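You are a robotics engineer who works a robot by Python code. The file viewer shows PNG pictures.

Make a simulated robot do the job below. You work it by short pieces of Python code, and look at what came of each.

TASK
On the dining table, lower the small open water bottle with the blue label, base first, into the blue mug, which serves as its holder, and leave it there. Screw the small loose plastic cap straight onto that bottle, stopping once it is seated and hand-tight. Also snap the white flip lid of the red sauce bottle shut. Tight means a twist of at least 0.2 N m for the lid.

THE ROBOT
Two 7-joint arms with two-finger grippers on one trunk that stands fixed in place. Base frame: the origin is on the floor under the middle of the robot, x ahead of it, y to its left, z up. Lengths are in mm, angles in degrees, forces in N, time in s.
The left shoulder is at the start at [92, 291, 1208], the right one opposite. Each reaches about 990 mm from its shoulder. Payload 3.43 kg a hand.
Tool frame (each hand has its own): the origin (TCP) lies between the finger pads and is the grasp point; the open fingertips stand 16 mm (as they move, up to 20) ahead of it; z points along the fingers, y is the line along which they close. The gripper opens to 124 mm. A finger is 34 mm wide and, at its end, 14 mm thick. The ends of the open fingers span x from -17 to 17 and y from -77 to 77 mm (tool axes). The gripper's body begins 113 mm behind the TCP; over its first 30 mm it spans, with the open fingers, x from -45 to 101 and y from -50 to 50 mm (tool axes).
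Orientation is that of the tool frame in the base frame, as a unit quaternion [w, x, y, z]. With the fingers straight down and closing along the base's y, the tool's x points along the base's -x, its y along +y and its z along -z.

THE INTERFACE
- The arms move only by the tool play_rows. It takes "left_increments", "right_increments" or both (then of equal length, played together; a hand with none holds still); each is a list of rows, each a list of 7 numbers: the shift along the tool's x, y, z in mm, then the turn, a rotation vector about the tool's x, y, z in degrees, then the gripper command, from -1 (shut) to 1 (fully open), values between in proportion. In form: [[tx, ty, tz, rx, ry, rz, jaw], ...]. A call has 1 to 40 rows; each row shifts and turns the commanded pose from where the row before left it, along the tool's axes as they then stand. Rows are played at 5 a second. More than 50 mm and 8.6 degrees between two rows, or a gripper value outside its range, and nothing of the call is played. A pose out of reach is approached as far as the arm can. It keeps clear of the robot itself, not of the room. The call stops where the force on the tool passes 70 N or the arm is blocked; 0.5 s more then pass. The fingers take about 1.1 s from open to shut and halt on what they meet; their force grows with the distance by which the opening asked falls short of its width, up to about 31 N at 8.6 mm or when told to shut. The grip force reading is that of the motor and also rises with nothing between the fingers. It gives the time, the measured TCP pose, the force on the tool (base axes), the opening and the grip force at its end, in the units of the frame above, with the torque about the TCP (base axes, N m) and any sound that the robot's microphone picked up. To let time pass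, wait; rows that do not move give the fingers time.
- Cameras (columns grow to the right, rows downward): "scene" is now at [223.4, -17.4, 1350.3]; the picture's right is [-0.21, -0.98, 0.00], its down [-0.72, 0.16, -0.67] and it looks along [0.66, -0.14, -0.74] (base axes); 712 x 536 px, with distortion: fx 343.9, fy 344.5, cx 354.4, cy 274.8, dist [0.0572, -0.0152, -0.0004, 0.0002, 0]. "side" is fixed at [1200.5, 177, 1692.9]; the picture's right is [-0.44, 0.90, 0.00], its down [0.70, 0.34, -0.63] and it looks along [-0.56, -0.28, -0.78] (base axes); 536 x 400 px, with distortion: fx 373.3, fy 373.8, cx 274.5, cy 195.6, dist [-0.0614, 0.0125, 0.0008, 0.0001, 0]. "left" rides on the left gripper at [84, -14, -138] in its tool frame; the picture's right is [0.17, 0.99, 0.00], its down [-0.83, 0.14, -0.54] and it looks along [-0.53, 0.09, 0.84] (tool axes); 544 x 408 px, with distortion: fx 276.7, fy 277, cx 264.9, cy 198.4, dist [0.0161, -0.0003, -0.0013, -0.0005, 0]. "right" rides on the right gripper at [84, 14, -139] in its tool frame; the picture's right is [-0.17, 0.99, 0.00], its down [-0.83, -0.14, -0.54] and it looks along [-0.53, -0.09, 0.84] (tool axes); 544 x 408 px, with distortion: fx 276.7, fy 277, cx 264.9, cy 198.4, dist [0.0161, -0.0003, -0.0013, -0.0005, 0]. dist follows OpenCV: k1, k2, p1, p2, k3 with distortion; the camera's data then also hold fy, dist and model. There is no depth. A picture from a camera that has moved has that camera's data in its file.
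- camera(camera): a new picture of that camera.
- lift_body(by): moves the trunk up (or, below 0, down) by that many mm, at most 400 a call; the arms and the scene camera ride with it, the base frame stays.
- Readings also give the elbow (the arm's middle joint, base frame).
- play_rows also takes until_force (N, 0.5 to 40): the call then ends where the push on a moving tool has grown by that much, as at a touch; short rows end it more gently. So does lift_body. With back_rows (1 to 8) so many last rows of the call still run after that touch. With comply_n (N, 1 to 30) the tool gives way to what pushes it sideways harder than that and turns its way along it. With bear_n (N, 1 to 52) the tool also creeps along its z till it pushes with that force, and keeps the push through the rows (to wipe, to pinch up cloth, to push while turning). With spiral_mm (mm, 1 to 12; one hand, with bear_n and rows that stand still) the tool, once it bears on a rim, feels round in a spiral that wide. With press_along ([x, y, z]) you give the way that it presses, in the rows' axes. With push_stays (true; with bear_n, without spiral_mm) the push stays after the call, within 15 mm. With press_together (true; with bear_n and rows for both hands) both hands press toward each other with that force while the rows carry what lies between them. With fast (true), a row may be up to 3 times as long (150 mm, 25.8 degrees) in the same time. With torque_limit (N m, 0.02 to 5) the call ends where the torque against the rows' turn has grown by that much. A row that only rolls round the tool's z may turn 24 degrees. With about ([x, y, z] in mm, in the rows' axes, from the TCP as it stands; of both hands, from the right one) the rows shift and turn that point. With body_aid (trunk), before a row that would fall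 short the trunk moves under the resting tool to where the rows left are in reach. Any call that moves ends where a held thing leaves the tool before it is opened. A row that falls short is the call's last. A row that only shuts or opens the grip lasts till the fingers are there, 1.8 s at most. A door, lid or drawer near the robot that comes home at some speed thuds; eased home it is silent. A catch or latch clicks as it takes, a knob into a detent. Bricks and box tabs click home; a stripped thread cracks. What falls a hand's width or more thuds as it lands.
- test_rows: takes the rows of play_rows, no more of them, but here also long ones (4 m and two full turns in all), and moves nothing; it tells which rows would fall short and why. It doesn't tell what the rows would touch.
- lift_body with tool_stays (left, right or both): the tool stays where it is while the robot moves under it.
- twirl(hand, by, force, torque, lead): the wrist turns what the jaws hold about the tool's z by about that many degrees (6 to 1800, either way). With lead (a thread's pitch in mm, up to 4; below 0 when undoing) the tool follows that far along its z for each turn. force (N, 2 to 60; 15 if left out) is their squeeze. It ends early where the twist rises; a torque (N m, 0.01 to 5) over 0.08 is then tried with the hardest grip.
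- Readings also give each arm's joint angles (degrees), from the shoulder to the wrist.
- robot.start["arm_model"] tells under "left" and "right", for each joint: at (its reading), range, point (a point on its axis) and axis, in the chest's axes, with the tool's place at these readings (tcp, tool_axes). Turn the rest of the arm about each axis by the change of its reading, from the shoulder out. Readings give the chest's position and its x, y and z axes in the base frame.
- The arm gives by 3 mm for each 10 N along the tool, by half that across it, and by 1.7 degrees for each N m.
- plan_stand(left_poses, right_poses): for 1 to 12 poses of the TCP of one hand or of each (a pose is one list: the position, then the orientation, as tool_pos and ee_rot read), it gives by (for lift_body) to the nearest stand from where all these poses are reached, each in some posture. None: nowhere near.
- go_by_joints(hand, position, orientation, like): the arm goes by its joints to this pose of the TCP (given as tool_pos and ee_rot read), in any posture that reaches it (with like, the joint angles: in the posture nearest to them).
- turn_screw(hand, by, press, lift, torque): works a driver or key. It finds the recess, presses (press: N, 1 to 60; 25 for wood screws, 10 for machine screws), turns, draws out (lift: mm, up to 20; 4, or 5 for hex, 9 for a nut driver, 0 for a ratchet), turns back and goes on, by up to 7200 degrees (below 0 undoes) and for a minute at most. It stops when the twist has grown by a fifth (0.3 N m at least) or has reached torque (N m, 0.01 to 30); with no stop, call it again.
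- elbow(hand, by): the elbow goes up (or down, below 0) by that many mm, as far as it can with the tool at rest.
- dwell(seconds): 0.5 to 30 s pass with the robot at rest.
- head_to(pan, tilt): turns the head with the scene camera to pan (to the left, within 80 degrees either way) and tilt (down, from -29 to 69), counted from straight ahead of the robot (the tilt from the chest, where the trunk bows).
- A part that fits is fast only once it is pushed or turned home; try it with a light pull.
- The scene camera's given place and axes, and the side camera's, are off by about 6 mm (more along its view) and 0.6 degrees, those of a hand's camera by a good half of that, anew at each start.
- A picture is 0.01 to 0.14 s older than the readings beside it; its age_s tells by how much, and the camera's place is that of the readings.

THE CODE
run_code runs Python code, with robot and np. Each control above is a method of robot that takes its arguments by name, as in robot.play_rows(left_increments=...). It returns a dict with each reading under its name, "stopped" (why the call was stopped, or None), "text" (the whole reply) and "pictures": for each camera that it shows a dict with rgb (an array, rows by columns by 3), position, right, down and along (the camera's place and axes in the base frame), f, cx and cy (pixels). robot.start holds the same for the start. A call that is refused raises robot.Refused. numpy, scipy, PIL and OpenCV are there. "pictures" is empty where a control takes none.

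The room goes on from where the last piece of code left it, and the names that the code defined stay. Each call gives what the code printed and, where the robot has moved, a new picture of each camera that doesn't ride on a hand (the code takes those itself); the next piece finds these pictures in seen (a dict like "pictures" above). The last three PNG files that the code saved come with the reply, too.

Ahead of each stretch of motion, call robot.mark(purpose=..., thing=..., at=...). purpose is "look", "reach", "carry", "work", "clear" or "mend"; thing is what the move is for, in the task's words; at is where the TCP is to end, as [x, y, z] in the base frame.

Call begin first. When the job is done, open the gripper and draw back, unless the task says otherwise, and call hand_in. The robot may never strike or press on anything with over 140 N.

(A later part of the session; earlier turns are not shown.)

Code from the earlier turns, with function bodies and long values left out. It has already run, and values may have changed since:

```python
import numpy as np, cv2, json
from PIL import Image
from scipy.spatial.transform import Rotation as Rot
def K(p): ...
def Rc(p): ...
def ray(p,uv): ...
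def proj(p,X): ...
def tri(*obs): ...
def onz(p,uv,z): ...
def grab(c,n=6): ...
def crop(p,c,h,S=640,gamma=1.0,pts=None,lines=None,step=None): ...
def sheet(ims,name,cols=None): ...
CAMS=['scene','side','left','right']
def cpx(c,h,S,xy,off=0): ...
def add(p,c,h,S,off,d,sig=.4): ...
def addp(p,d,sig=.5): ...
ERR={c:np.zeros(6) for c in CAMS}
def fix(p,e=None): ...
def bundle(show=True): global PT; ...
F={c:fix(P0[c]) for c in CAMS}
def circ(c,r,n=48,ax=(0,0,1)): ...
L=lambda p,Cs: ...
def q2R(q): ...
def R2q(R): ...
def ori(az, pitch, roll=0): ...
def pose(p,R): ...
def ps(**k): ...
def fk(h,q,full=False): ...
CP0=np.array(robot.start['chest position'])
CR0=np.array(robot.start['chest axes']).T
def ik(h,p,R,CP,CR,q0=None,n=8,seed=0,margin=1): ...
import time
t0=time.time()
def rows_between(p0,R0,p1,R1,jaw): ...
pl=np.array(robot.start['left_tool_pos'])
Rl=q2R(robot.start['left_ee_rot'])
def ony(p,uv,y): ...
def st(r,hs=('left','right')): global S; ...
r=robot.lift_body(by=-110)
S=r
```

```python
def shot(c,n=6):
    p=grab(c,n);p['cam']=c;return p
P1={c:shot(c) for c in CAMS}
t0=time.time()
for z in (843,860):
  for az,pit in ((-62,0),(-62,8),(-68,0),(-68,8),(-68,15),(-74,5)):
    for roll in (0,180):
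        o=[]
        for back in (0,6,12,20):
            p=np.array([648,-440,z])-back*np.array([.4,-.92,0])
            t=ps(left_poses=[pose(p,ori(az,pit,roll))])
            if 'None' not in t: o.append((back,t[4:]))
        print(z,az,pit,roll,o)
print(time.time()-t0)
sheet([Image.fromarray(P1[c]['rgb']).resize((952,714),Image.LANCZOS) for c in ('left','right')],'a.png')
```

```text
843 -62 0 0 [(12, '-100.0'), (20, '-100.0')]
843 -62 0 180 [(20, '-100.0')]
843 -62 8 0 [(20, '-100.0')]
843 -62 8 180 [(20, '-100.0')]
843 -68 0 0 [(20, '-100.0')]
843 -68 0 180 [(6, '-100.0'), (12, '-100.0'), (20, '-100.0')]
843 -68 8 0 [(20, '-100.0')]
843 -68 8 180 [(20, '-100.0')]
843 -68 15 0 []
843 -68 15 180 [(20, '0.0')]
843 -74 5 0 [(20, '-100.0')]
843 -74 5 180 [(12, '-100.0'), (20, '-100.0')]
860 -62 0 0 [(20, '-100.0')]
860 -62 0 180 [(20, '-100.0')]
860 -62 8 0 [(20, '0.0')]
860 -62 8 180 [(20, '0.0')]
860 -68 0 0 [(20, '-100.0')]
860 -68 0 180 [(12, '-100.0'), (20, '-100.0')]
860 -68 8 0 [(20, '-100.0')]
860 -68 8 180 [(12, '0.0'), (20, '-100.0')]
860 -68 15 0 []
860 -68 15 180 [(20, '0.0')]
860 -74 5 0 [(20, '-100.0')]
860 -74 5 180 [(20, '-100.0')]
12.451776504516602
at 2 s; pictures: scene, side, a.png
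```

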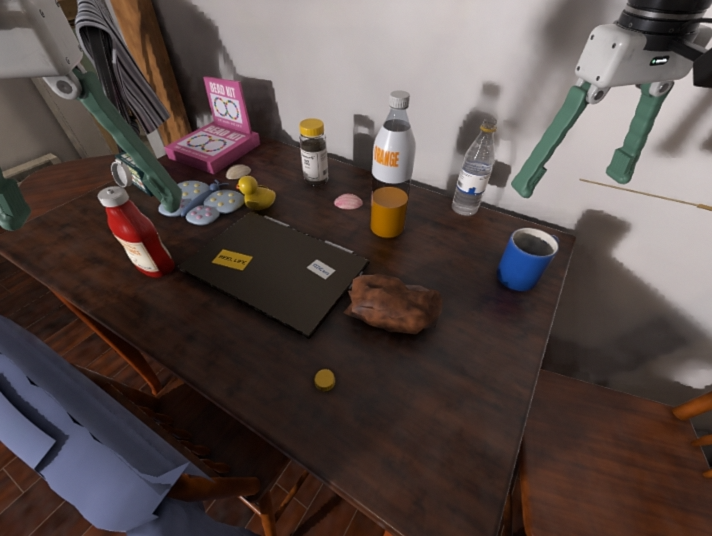

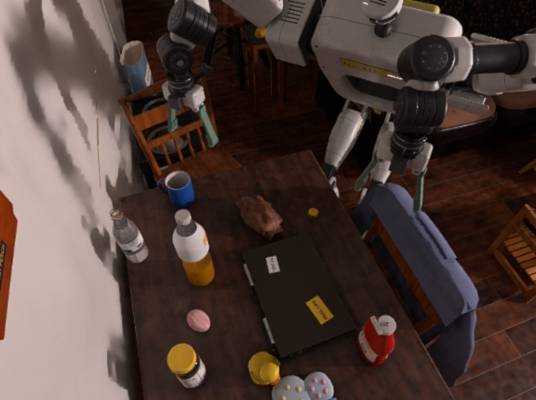

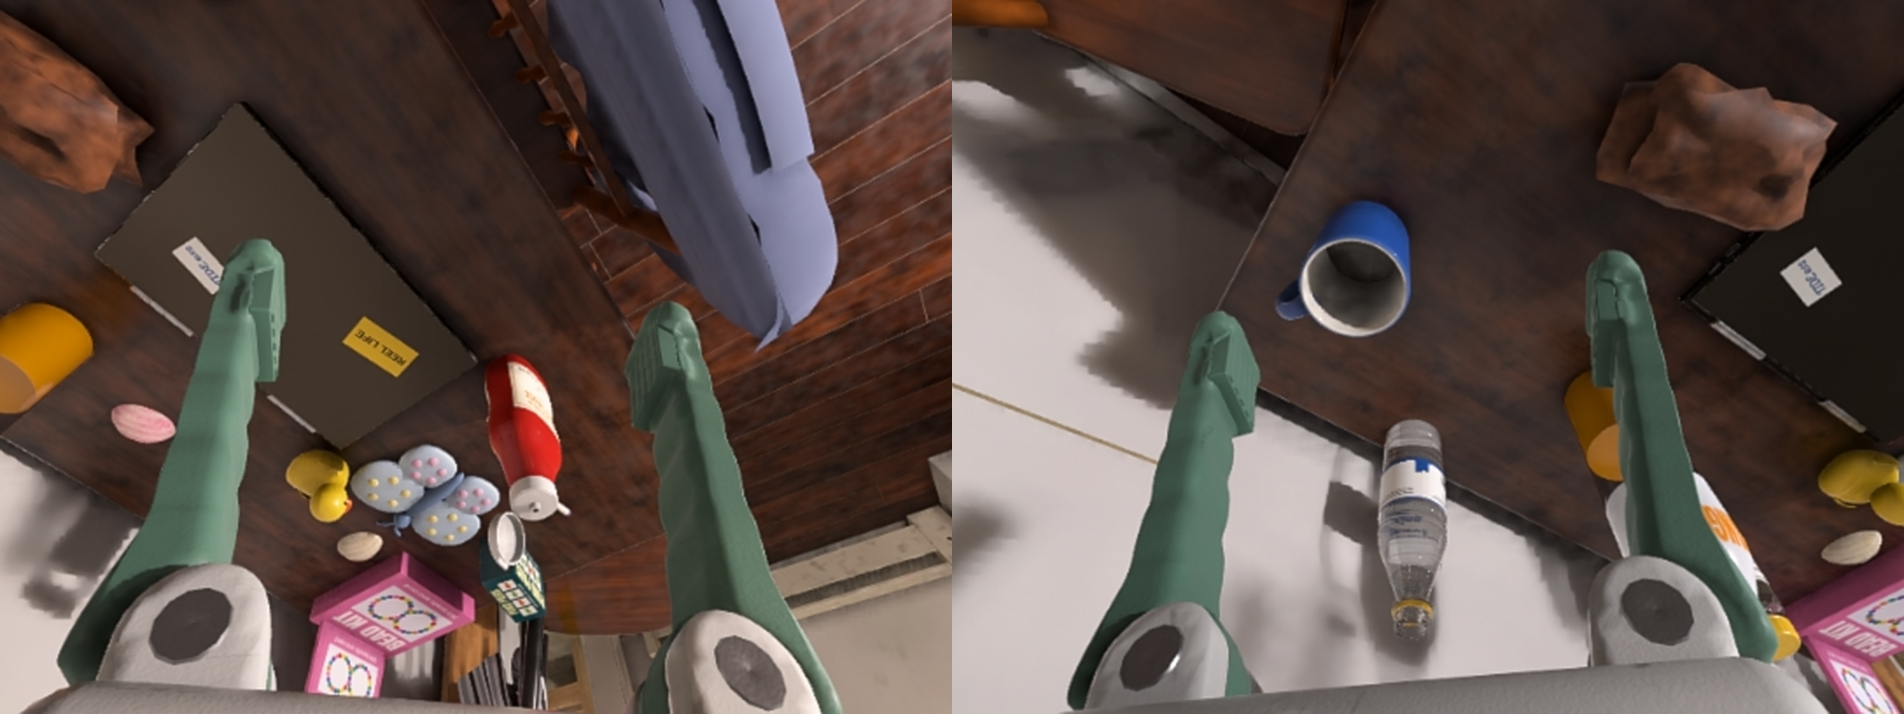

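```python
sheet([crop(P1['scene'],(585,140),80,gamma=.7),crop(P1['right'],(150,220),50,gamma=.6),crop(P1['right'],(385,185),50,gamma=.6)],'a.png')
sheet([crop(P1['right'],(263,303),70,S=900,gamma=.8),crop(P1['right'],(225,153),48,S=900,gamma=.8)],'b.png')
sheet([crop(P1['scene'],(474,168),56,S=900,gamma=.8),crop(P1['left'],(298,290),40,S=900,gamma=.9)],'c.png')
```

```text
at 2 s; pictures: a.png, b.png, c.png
```

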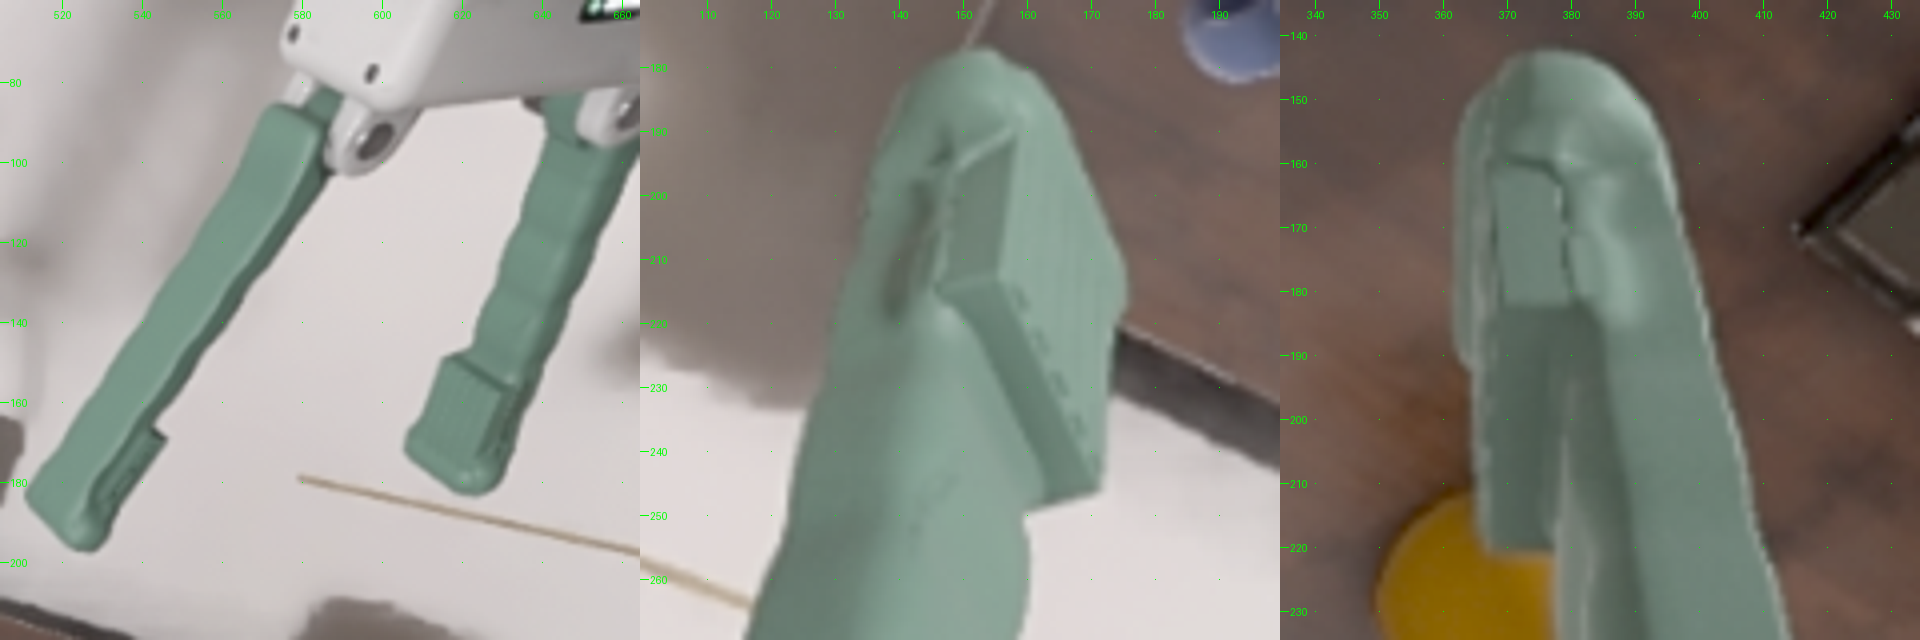

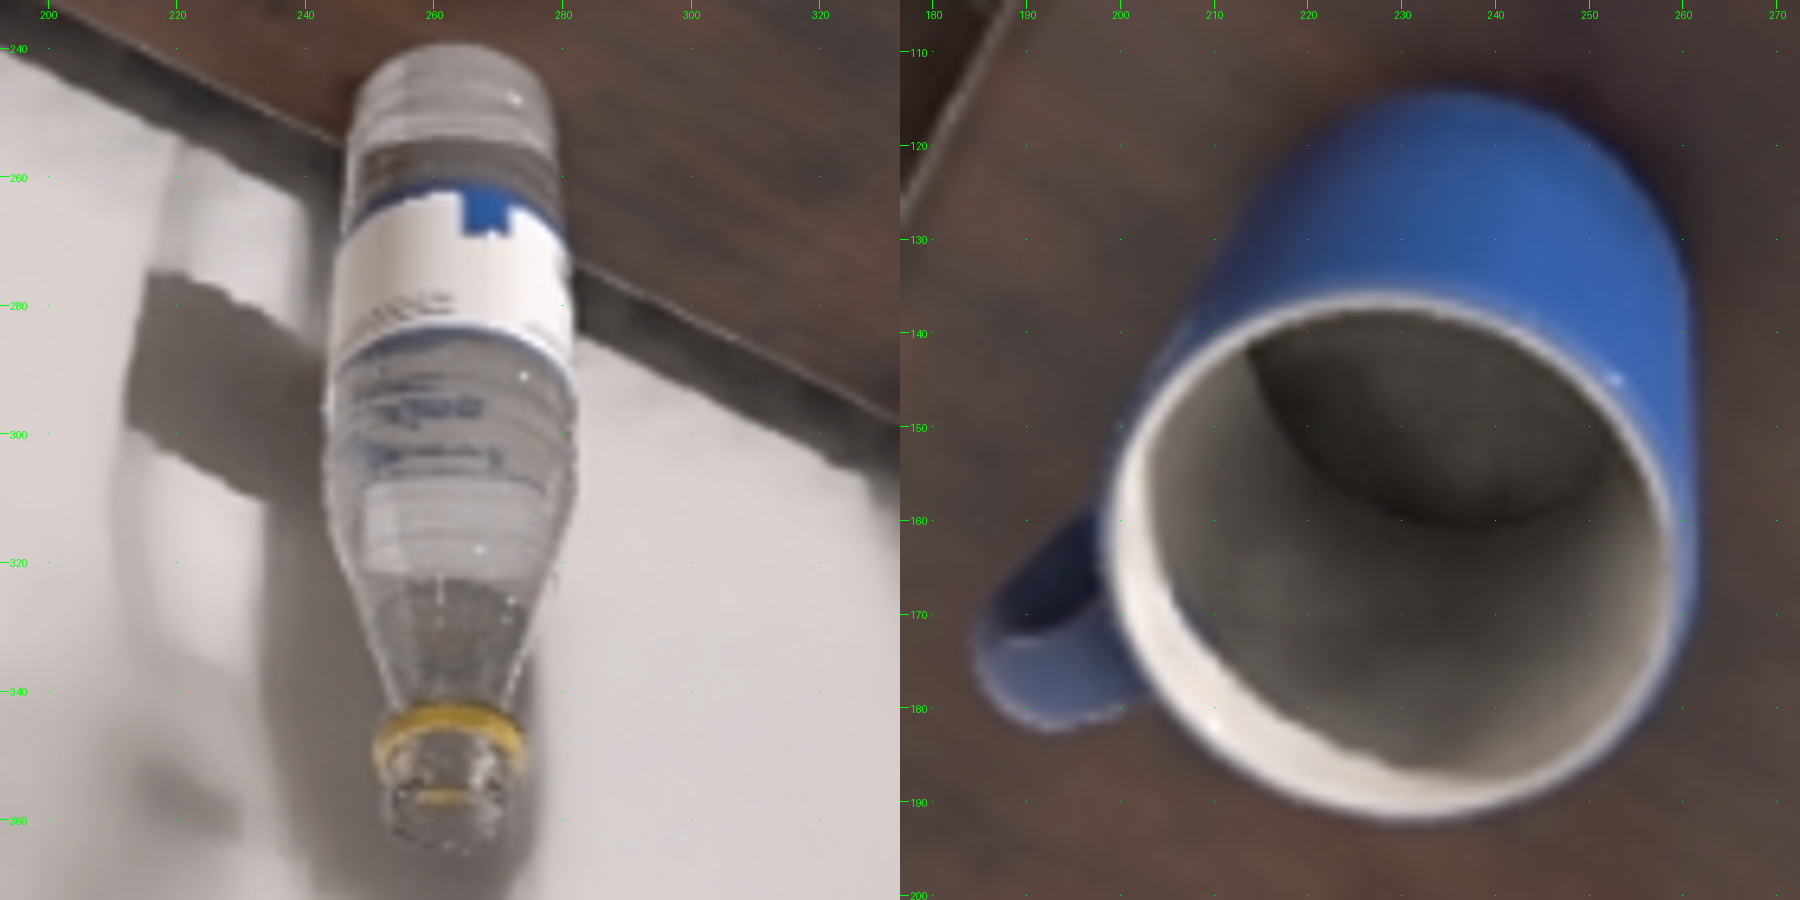

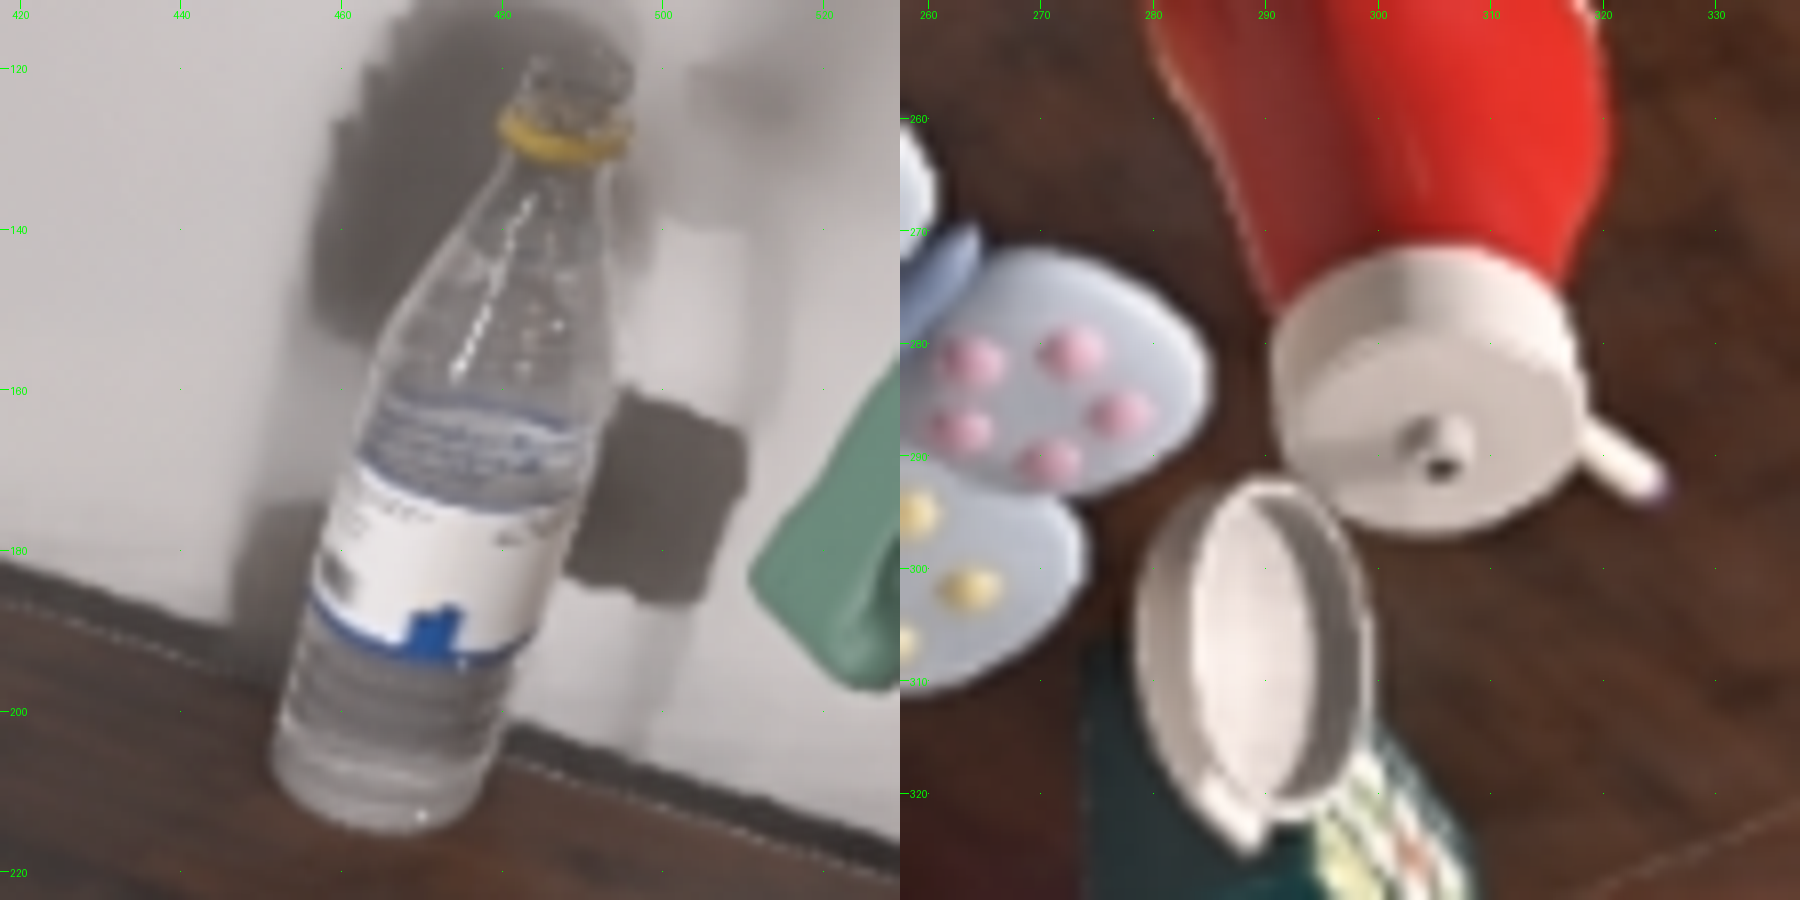

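```python
def cur(h,r=None):
    r=r or S; return np.array(r[h+'_tool_pos']),q2R(r[h+'_ee_rot'])
def intool(p,h,r=None):
    T,R=cur(h,r);q=dict(p);q['position']=R.T@(p['position']-T)
    for k in('right','down','along'):q[k]=R.T@p[k]
    return q
def symtri(p,a,b):
    o1,d1=ray(p,a);o2,d2=ray(p,b);m=np.array([1,-1,1]);A=np.zeros((3,3));bb=np.zeros(3)
    for o,d in((o1*m,d1*m),(o2,d2)):
        Mx=np.eye(3)-np.outer(d,d);A+=Mx;bb+=Mx@o
    return np.linalg.solve(A,bb).round(1)
def onx(p,uv,x):
    o,d=ray(p,uv); return (o+d*(x-o[0])/d[0]).round(1)
pt=intool(fix(P1['right']),'right')
print(pt['position'])
for a,b,x in (((155.5,213),(369,182.3),12),((171.5,246),(366,220.5),-12),((158,189.5),(367.5,160),12)):
    print(symtri(pt,a,b),[ (onx(pt,a,x*k),onx(pt,b,x*k)) for k in (1,1.2)])
addp(P1['right'],dict(ring=(262.4,349.8),mug=(229,163.8)))
addp(P1['scene'],dict(ring=(487.8,127.7)))
addp(P1['left'],dict(noz=(305.6,291)))
sheet([crop(P1['scene'],(277,265),70,gamma=.7),crop(P1['left'],(170,175),80,gamma=.7),crop(P1['right'],(490,158),32,gamma=.7)],'a.png')
sheet([crop(P1['scene'],(528,258),40,gamma=.7),crop(P1['scene'],(324,380),16,gamma=.7,step=5),crop(P1['scene'],(118,183),32,gamma=.7)],'b.png')
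```

```text
[  86.23120205   16.02115474 -138.16879096]
[  9.8  56.7 -15.8] [(array([ 12. , -54.5, -19.6]), array([ 12. ,  55.6, -19.1])), (array([ 14.4, -52.2, -23.5]), array([ 14.4,  54.3, -22.9]))]
[-13.1  55.4 -17.4] [(array([-12. , -54.5, -19. ]), array([-12. ,  55. , -18.6])), (array([-14.4, -56.2, -16. ]), array([-14.4,  55.9, -15.7]))]
[10.3 63.4  8.9] [(array([ 12. , -62. ,   6.5]), array([12. , 62.1,  4.6])), (array([ 14.4, -59.5,   1.8]), array([14.4, 60.6, -0.1]))]
at 2 s; pictures: a.png, b.png
```

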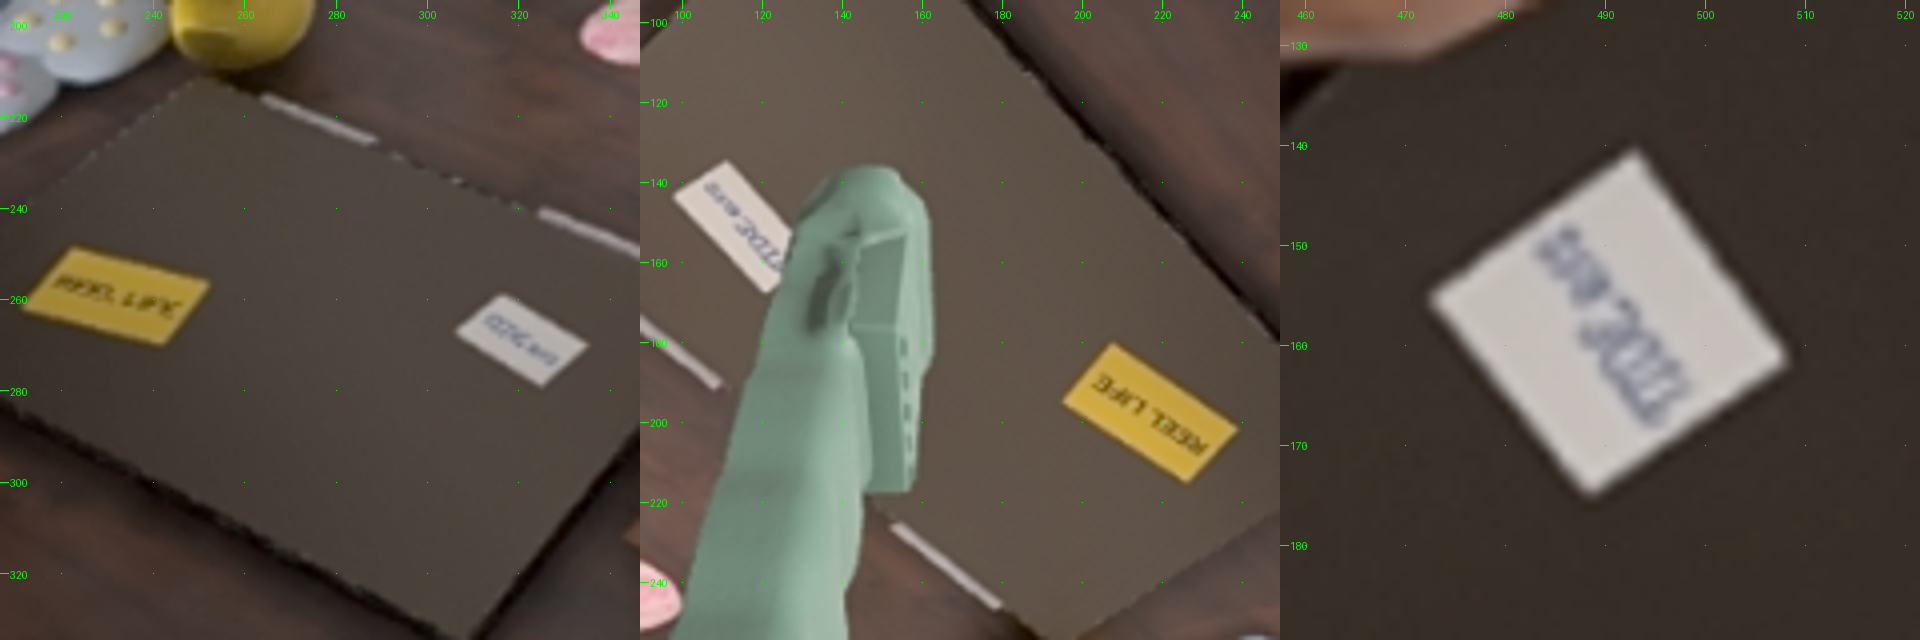

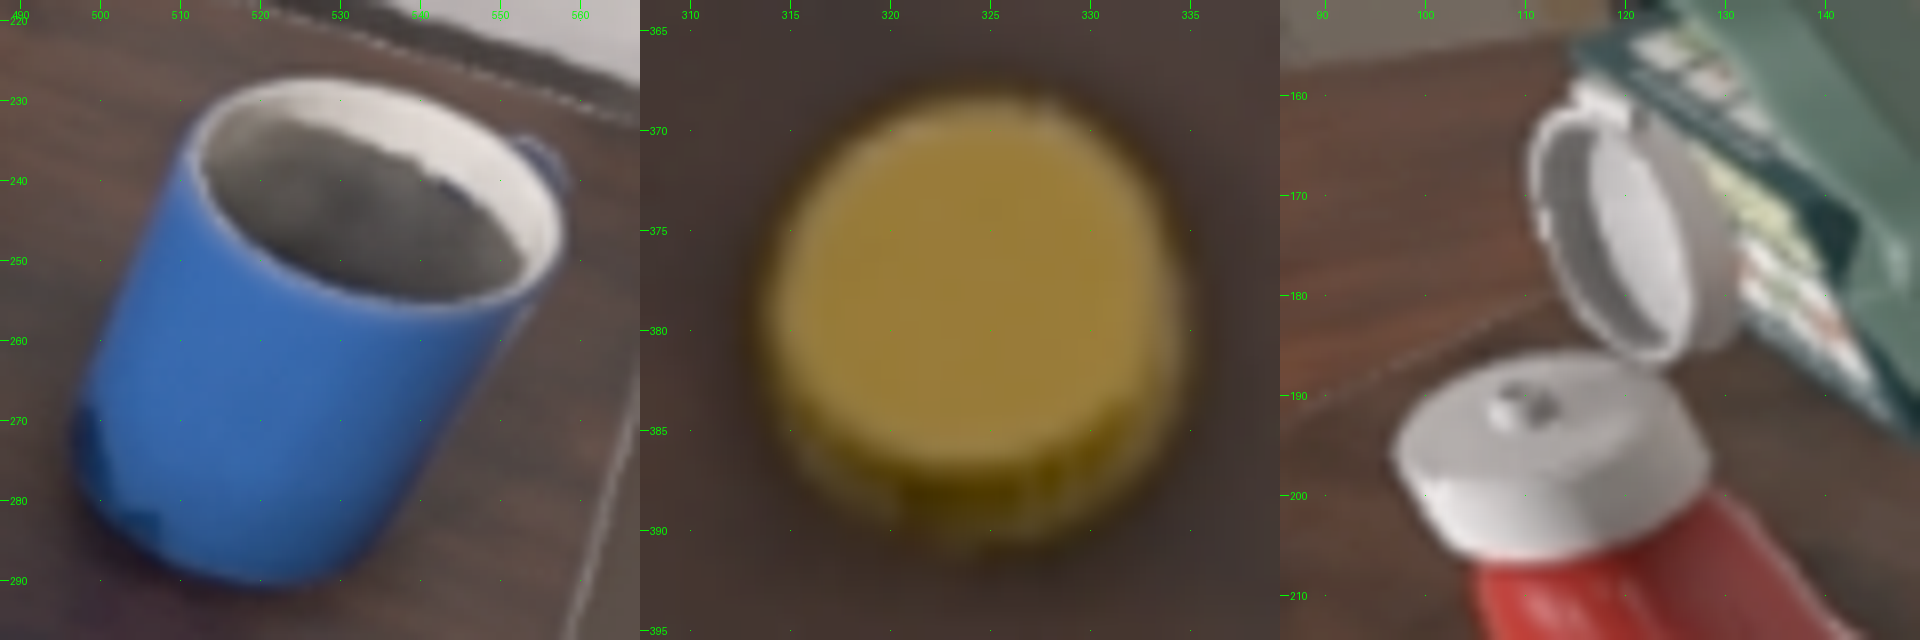

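```python
print('pivot',symtri(pt,(113,376.5),(402.5,348.5)))
add(P1['scene'],(277,265),70,640,0,dict(whk=(499,293),whb=(590,345),wfb=(542,387),wfk=(454,331),yhk=(72,246),yhb=(211,282),yfb=(163,346),yfk=(19,308)))
add(P1['left'],(170,175),80,640,640,dict(wfb=(726,160),whb=(673,197),whk=(766,294),yfb=(1112,342),yfk=(1239,429),yhk=(1187,483),yhb=(1061,402)))
add(P1['right'],(490,158),32,640,1280,dict(wfb=(1636,146),wfk=(1790,361),whk=(1590,497),whb=(1427,297)))
addp(P1['scene'],dict(mug=(534.3,242.3),cap=(323.8,377.4),noz=(108.8,189.7)))
bundle()
pr,Rr=cur('right')
def tr(**k):
    try: return robot.test_rows(**k)['text']
    except robot.Refused as e: return 'refused '+str(e)
for az in (-10,-25):
  for pit in (35,45,55):
    for roll in (0,):
        R=ori(az,pit,roll);g=np.array([*PT['ring'][:2],845]);a=g-90*R[:,2]
        W=[(pr,Rr),(a,R),(g,R),(g+[-20,10,115],R),(np.array([*PT['mug'][:2],960]),R),(np.array([*PT['mug'][:2],845]),R)]
        rows=sum([rows_between(*W[i],*W[i+1],.5) for i in range(len(W)-1)],[])
        print(az,pit,roll,tr(right_increments=rows))
```

```text
pivot [ 11.4  38.9 -99.4]
scene [-0.05 -1.07  5.27 -0.3  -0.35 -0.14] [1.84 1.87 2.12 0.12 0.12 0.12]
side [ 1.11  1.03 -4.06  0.17 -0.04  0.18] [2.95 3.02 3.28 0.18 0.16 0.18]
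left [-1.38  0.55 -0.16 -0.15 -0.27 -0.18] [1.74 1.54 2.09 0.12 0.15 0.13]
right [ 0.46 -1.91 -1.91 -0.21 -0.2   0.05] [1.68 1.65 2.14 0.12 0.12 0.13]
b1 [1204.3  167.6  756.8] [5.  2.8 3.6]
b2 [1274.   107.1  757.5] [5.5 2.8 3.7]
b3 [1290.4  268.1  756.5] [5.8 3.4 3.8]
b4 [1361.4  206.3  756.4] [6.5 3.3 4. ]
b5 [1171.8  176.2  720.9] [4.8 2.9 3.7]
b6 [1414.1  164.5  883.8] [18.1  3.3  7.8]
b7 [1327.6   81.9  784.6] [6.  2.9 3.7]
cap [508.9 -26.8 731.4] [2.1 1.7 3.2]
mug [ 645.9 -438.5  814.4] [2.1 1.9 2.6]
noz [835.9 271.8 899.7] [2.3 2.  2.1]
ring [ 881.8 -435.4  918.8] [2.5 1.9 2.2]
tc [ 736.9 -638.3  715.6] [2.7 2.8 3.5]
wfb [708.3 -61.  736.4] [2.  1.6 2.3]
wfk [748.8 -28.1 736.2] [2.1 1.7 2.3]
whb [728.4 -85.  736.1] [2.1 1.7 2.3]
whk [768.8 -51.9 736. ] [2.1 1.7 2.3]
yfb [767.2  96.2 736. ] [2.2 1.8 2.4]
yfk [804.2 157.9 736.1] [2.3 1.9 2.4]
yhb [802.5  74.8 736.3] [2.3 1.8 2.4]
yhk [840.3 136.6 736.2] [2.4 1.9 2.4]
rms 0.5520478744199239 []
-10 35 0 every row is in reach
-10 45 0 every row is in reach
-10 55 0 every row is in reach
-25 35 0 right hand would fall short: row 4, 5 (row 4: joint 5, 7 at its end (1 is at the shoulder); short by 86.0 mm and 0.0 degrees; another posture of the arm reaches the last pose; with body_aid the robot looks for a place from which the rows are in reach)
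-25 45 0 right hand would fall short: row 4, 5 (row 4: joint 5, 7 at its end (1 is at the shoulder); short by 55.0 mm and 0.0 degrees; another posture of the arm reaches the last pose; with body_aid the robot looks for a place from which the rows are in reach)
-25 55 0 right hand would fall short: row 2, 3, 4, 5 (row 2: joint 2 at its end (1 is at the shoulder); short by 26.0 mm and 0.0 degrees; another posture of the arm reaches the last pose; with body_aid the robot looks for a place from which the rows are in reach)
at 2 s; pictures: scene, side
```

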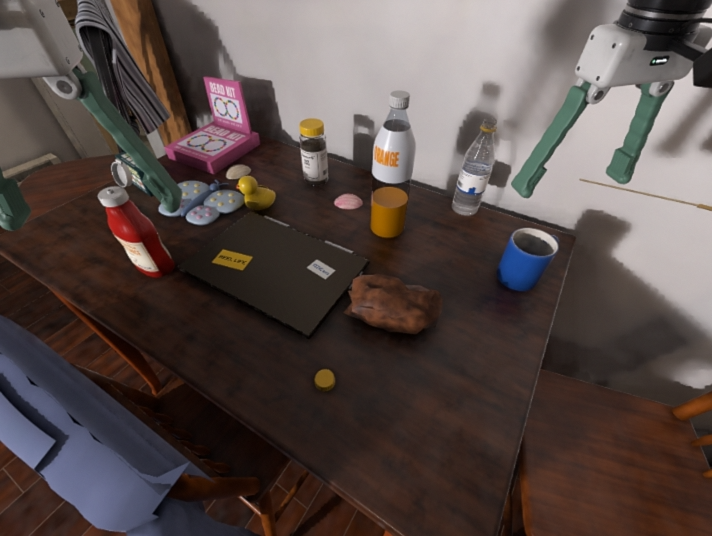

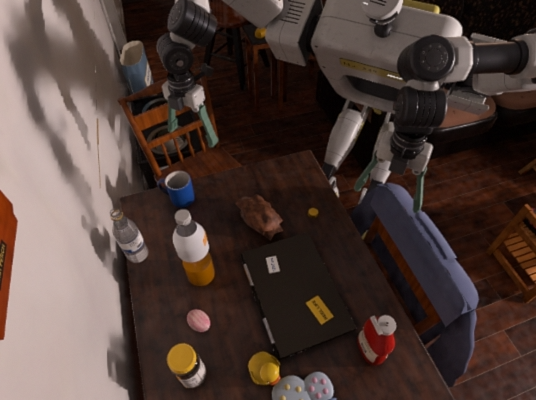

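```python
from scipy.spatial.transform import Slerp
def J(gap): return float(np.clip(gap/62.-1,-1,1))
def torows(p0,R0,ps_,Rs,js):
    rows=[]
    for p,R,j in zip(ps_,Rs,js):
        rows+=rows_between(p0,R0,p,R,float(j));p0,R0=np.array(p),R
    return rows
def ease(n):
    t=np.arange(1,n+1)/n; return (1-np.cos(np.pi*t))/2
def bez(ctrl,s):
    c=[np.array(x,float) for x in ctrl]
    while len(c)>1: c=[a*(1-s)+b*s for a,b in zip(c,c[1:])]
    return c[0]
def plan(p0,R0,ctrl,R1,j0,j1=None,v=36,w=7.5,rspan=(0,1),jspan=(0,1),nmin=2):
    j1=j0 if j1 is None else j1
    sl=Slerp([0,1],Rot.from_matrix([R0,R1]));u=lambda s,sp:float(np.clip((s-sp[0])/(sp[1]-sp[0]),0,1))
    for n in range(nmin,120):
        ss=ease(n)
        rows=torows(p0,R0,[bez([p0]+list(ctrl),s) for s in ss],[sl(u(s,rspan)).as_matrix() for s in ss],[j0+(j1-j0)*u(s,jspan) for s in ss])
        a=np.array(rows)
        if np.linalg.norm(a[:,:3],axis=1).max()<=v and np.linalg.norm(a[:,3:6],axis=1).max()<=w: return rows
def play(h,rows,**k):
    r=robot.play_rows(**{h+'_increments':rows},**k);st(r,(h,))
    ex=[l for l in r['text'].split('\n') if not l.startswith(('left_','right_','clock','trunk','chest','head'))]
    if ex: print(ex)
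    return r
RG=ori(-14,45);g=np.array([*PT['ring'][:2],838]);a=g-75*RG[:,2]
rows=plan(pr,Rr,[a-60*RG[:,2]-[30,0,0],a],RG,1,J(88))
W=[(a,RG),(g,RG),(g+[-20,10,115],RG),(np.array([*PT['mug'][:2],960]),RG),(np.array([*PT['mug'][:2],843]),RG)]
t=tr(right_increments=rows+sum([rows_between(*W[i],*W[i+1],.5) for i in range(len(W)-1)],[]));print(len(rows),t)
if t.startswith('every'):
    robot.mark(purpose='reach',thing='small open water bottle with the blue label',at=g.tolist())
    play('right',rows)
    P2={'right':shot('right')}
    Image.fromarray(P2['right']['rgb']).resize((1088,816),Image.LANCZOS).save('a.png')
    print(a)
```

```text
12 every row is in reach
t 4.9 stopped None
right [829.9, -423.5, 891.0] [0.38, 0.113, 0.917, -0.046] F [0.1, -1.0, 0.3] T [0.02, 0.0, 0.03] gap 87.1 0.2 q [-29.0, 137.8, 55.8, 88.9, -48.6, -21.3, 147.4] el [398.3, -532.3, 1202.9]
["right joints allow a turn about the tool's z of: [30.0, -330.0]"]
[ 830.35469378 -422.5339543   891.03300859]
at 5 s; pictures: scene, side, a.png
```

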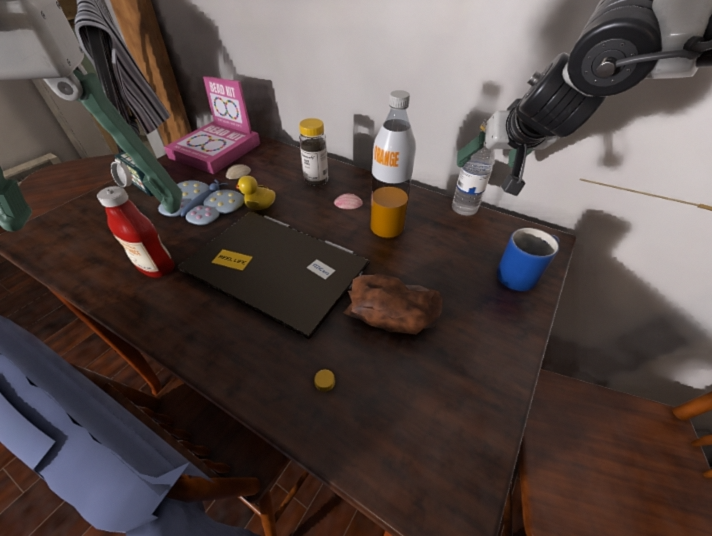

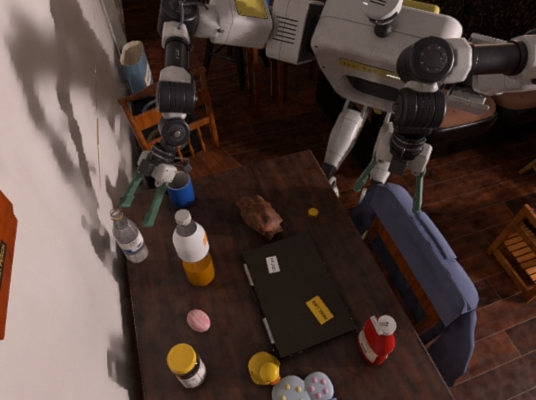

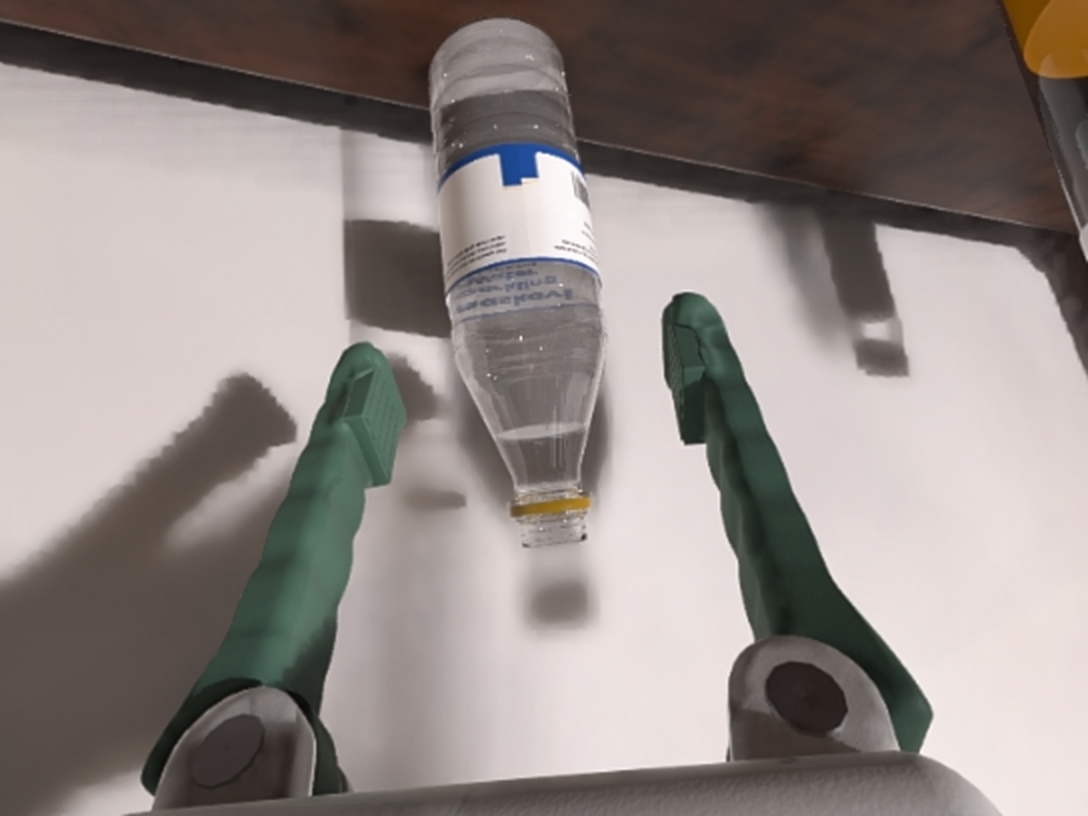

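```python
p=fix(P2['right']);B=PT['ring'][:2]
Cs=[circ([*B,720],29),circ([*B,783],31),circ([*B,835],31),circ([*B,850],31),circ([*B,919],16),circ([*B,933],13)]
sheet([crop(p,(262,142),140,S=900,gamma=.9,lines=L(p,Cs)),crop(p,(275,255),30,S=900,gamma=1.1,step=5)],'a.png')
```

```text
at 5 s; pictures: a.png
```

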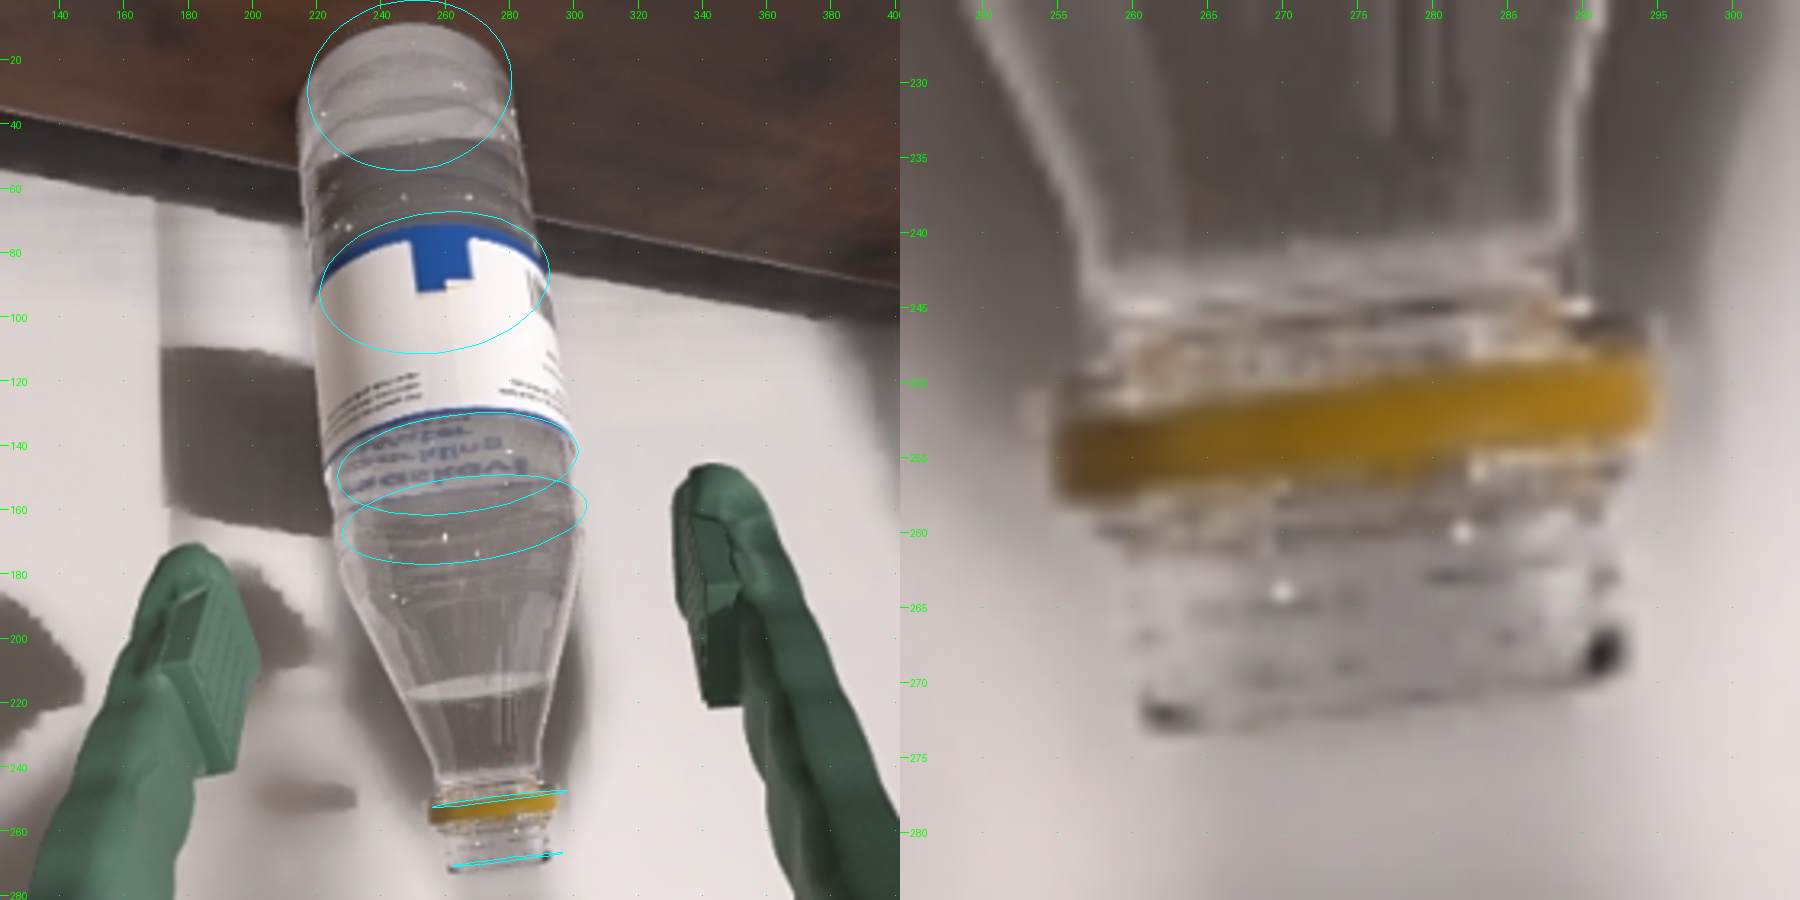

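```python
addp(P2['right'],dict(ring=(275,253)),.7)
bundle(False);print(ERR['right'].round(2),PT['ring'].round(1),PT['mug'].round(1),PT['cap'].round(1))
p=fix(P2['right']);B=PT['ring'][:2]
def prof(p,uv,c):
    o,d=ray(p,uv);t=(np.array(c)-o[:2])@d[:2]/(d[:2]@d[:2]);X=o+t*d
    n=np.array([-d[1],d[0]])/np.linalg.norm(d[:2]);return round(float((X[:2]-c)@n),1),round(float(X[2]),1)
for xy in [(297,125),(519,125),(300,185),(528,180),(311,290),(548,268),(324,470),(573,425),(336,550),(585,525),(345,585),(582,570),(405,695),(551,680),(436,775),(541,760)]:
    print(prof(p,cpx((262,142),140,900,xy),B),end=' ')
print()
for uv in [(254.6,255),(295.2,251),(260.5,273.3),(292.8,269.7),(255,258.3),(295,253.8)]: print(prof(p,uv,B),end=' ')
```

```text
[ 0.9  -3.44 -3.54 -0.22 -0.1  -0.04] [ 878.8 -435.7  919.8] [ 643.3 -438.1  815.7] [507.3 -26.9 732.5]
(-31.1, 728.7) (30.4, 738.0) (-31.8, 748.0) (30.5, 755.6) (-31.5, 780.2) (32.1, 783.1) (-32.5, 831.6) (32.1, 828.1) (-31.4, 853.0) (31.2, 854.7) (-30.0, 862.1) (28.7, 865.8) (-18.2, 890.7) (17.4, 891.4) (-12.9, 910.5) (12.3, 910.1) 
(-15.8, 919.5) (15.0, 920.3) (-13.0, 933.3) (11.3, 933.5) (-15.8, 922.0) (14.6, 922.3)
at 5 s; pictures: none, as the robot has not moved
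```

```python
g=np.array([879,-436.2,839.5])
pr,Rr=cur('right')
rows=plan(pr,Rr,[g],RG,J(88),v=22)+[[0,0,0,0,0,0,J(70)],[0,0,0,0,0,0,J(58)],[0,0,0,0,0,0,J(58)]]
play('right',rows)
P3={'right':shot('right')};S3=S
Image.fromarray(P3['right']['rgb']).resize((1088,816),Image.LANCZOS).save('a.png')
```

```text
t 7.5 stopped None
right [880.2, -436.2, 839.7] [0.38, 0.113, 0.917, -0.046] F [-0.6, -0.3, 0.3] T [0.08, -0.01, -0.03] gap 62.0 12.4 q [-38.7, 141.9, 58.2, 74.4, -41.7, -18.7, 139.6] el [427.2, -508.0, 1160.8]
["right joints allow a turn about the tool's z of: [60.0, -320.0]"]
at 8 s; pictures: scene, side, a.png
```

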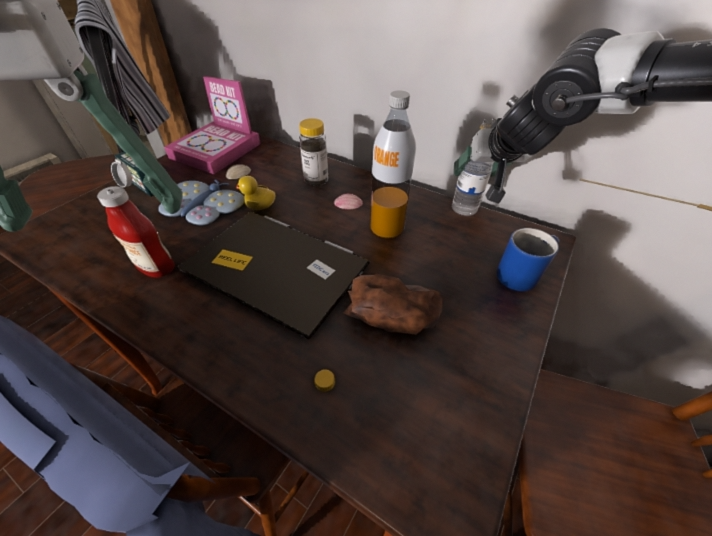

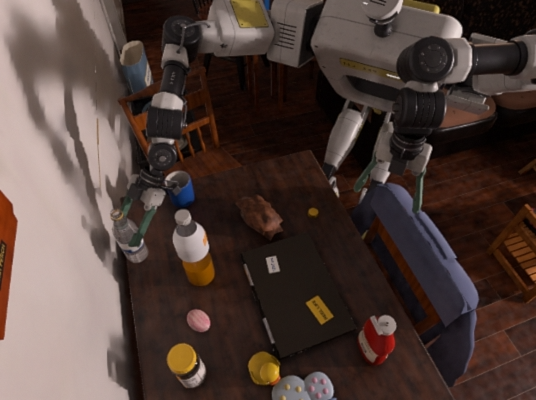

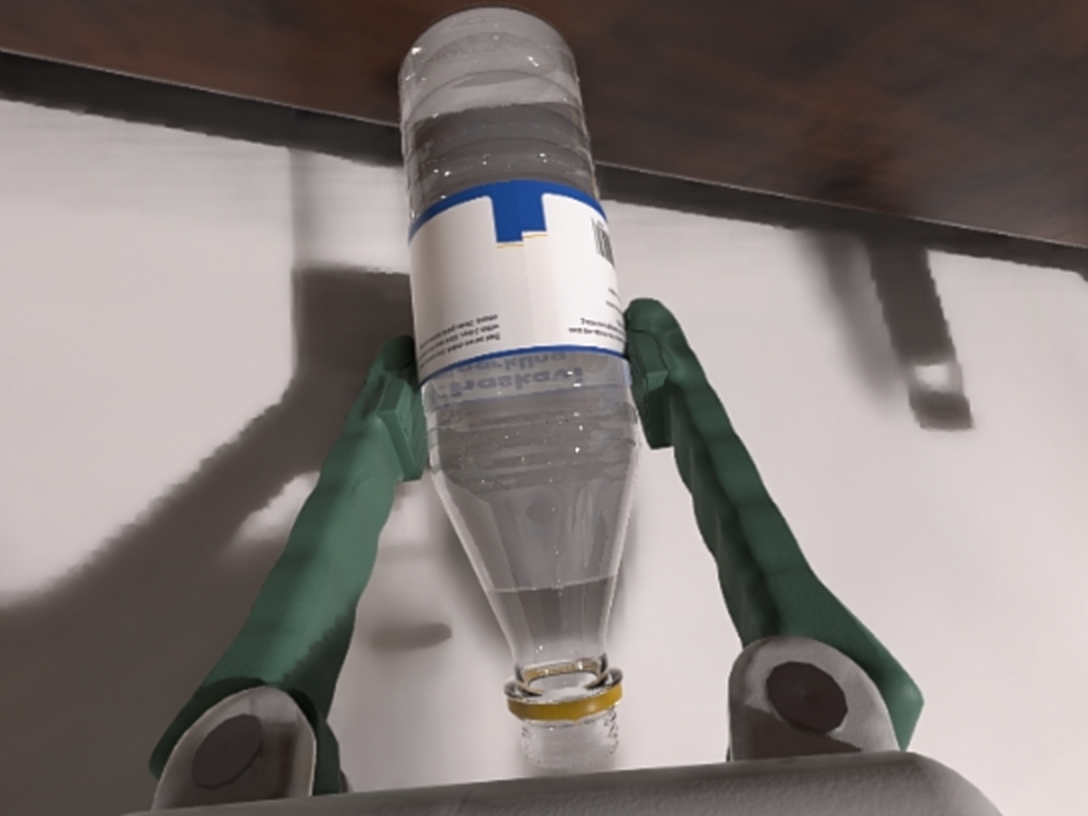

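```python
pr,Rr=cur('right');M=PT['mug'][:2].copy()
e=np.array([M[0]+1,M[1],956])
robot.mark(purpose='carry',thing='small open water bottle with the blue label',at=[float(e[0]),float(e[1]),845])
rows=plan(pr,Rr,[pr+[-5,3,120],e+[110,0,25],e],RG,J(58),v=32);print(len(rows))
play('right',rows)
P4={c:shot(c) for c in('right','scene','side')};S4=S
sheet([Image.fromarray(P4['right']['rgb']).resize((1088,816),Image.LANCZOS)],'a.png')
T,R=cur('right');T3,R3=cur('right',S3)
mv=lambda X:(X-T3)@R3@R.T+T
Cs=[mv(circ([*B,728],31)),mv(circ([*B,783],32)),mv(circ([*B,832],32)),mv(circ([*B,920],15.5)),circ(PT['mug'],37)]
f={c:fix(P4[c]) for c in P4}
sheet([crop(f['right'],(250,70),80,gamma=.8,lines=L(f['right'],Cs)),crop(f['scene'],(550,215),50,gamma=.8,lines=L(f['scene'],Cs)),crop(f['side'],(172,165),36,gamma=.7,lines=L(f['side'],Cs))],'b.png')
```

```text
15
t 10.8 stopped None
right [644.0, -436.8, 954.7] [0.381, 0.113, 0.917, -0.046] F [-0.1, 0.1, -3.2] T [0.0, 0.01, -0.02] gap 62.0 12.1 q [-12.1, 118.0, 59.4, 127.1, -72.1, -26.3, 164.2] el [280.1, -617.8, 1221.4]
["right joints allow a turn about the tool's z of: [0.0, -340.0]"]
at 11 s; pictures: scene, side, a.png, b.png
```

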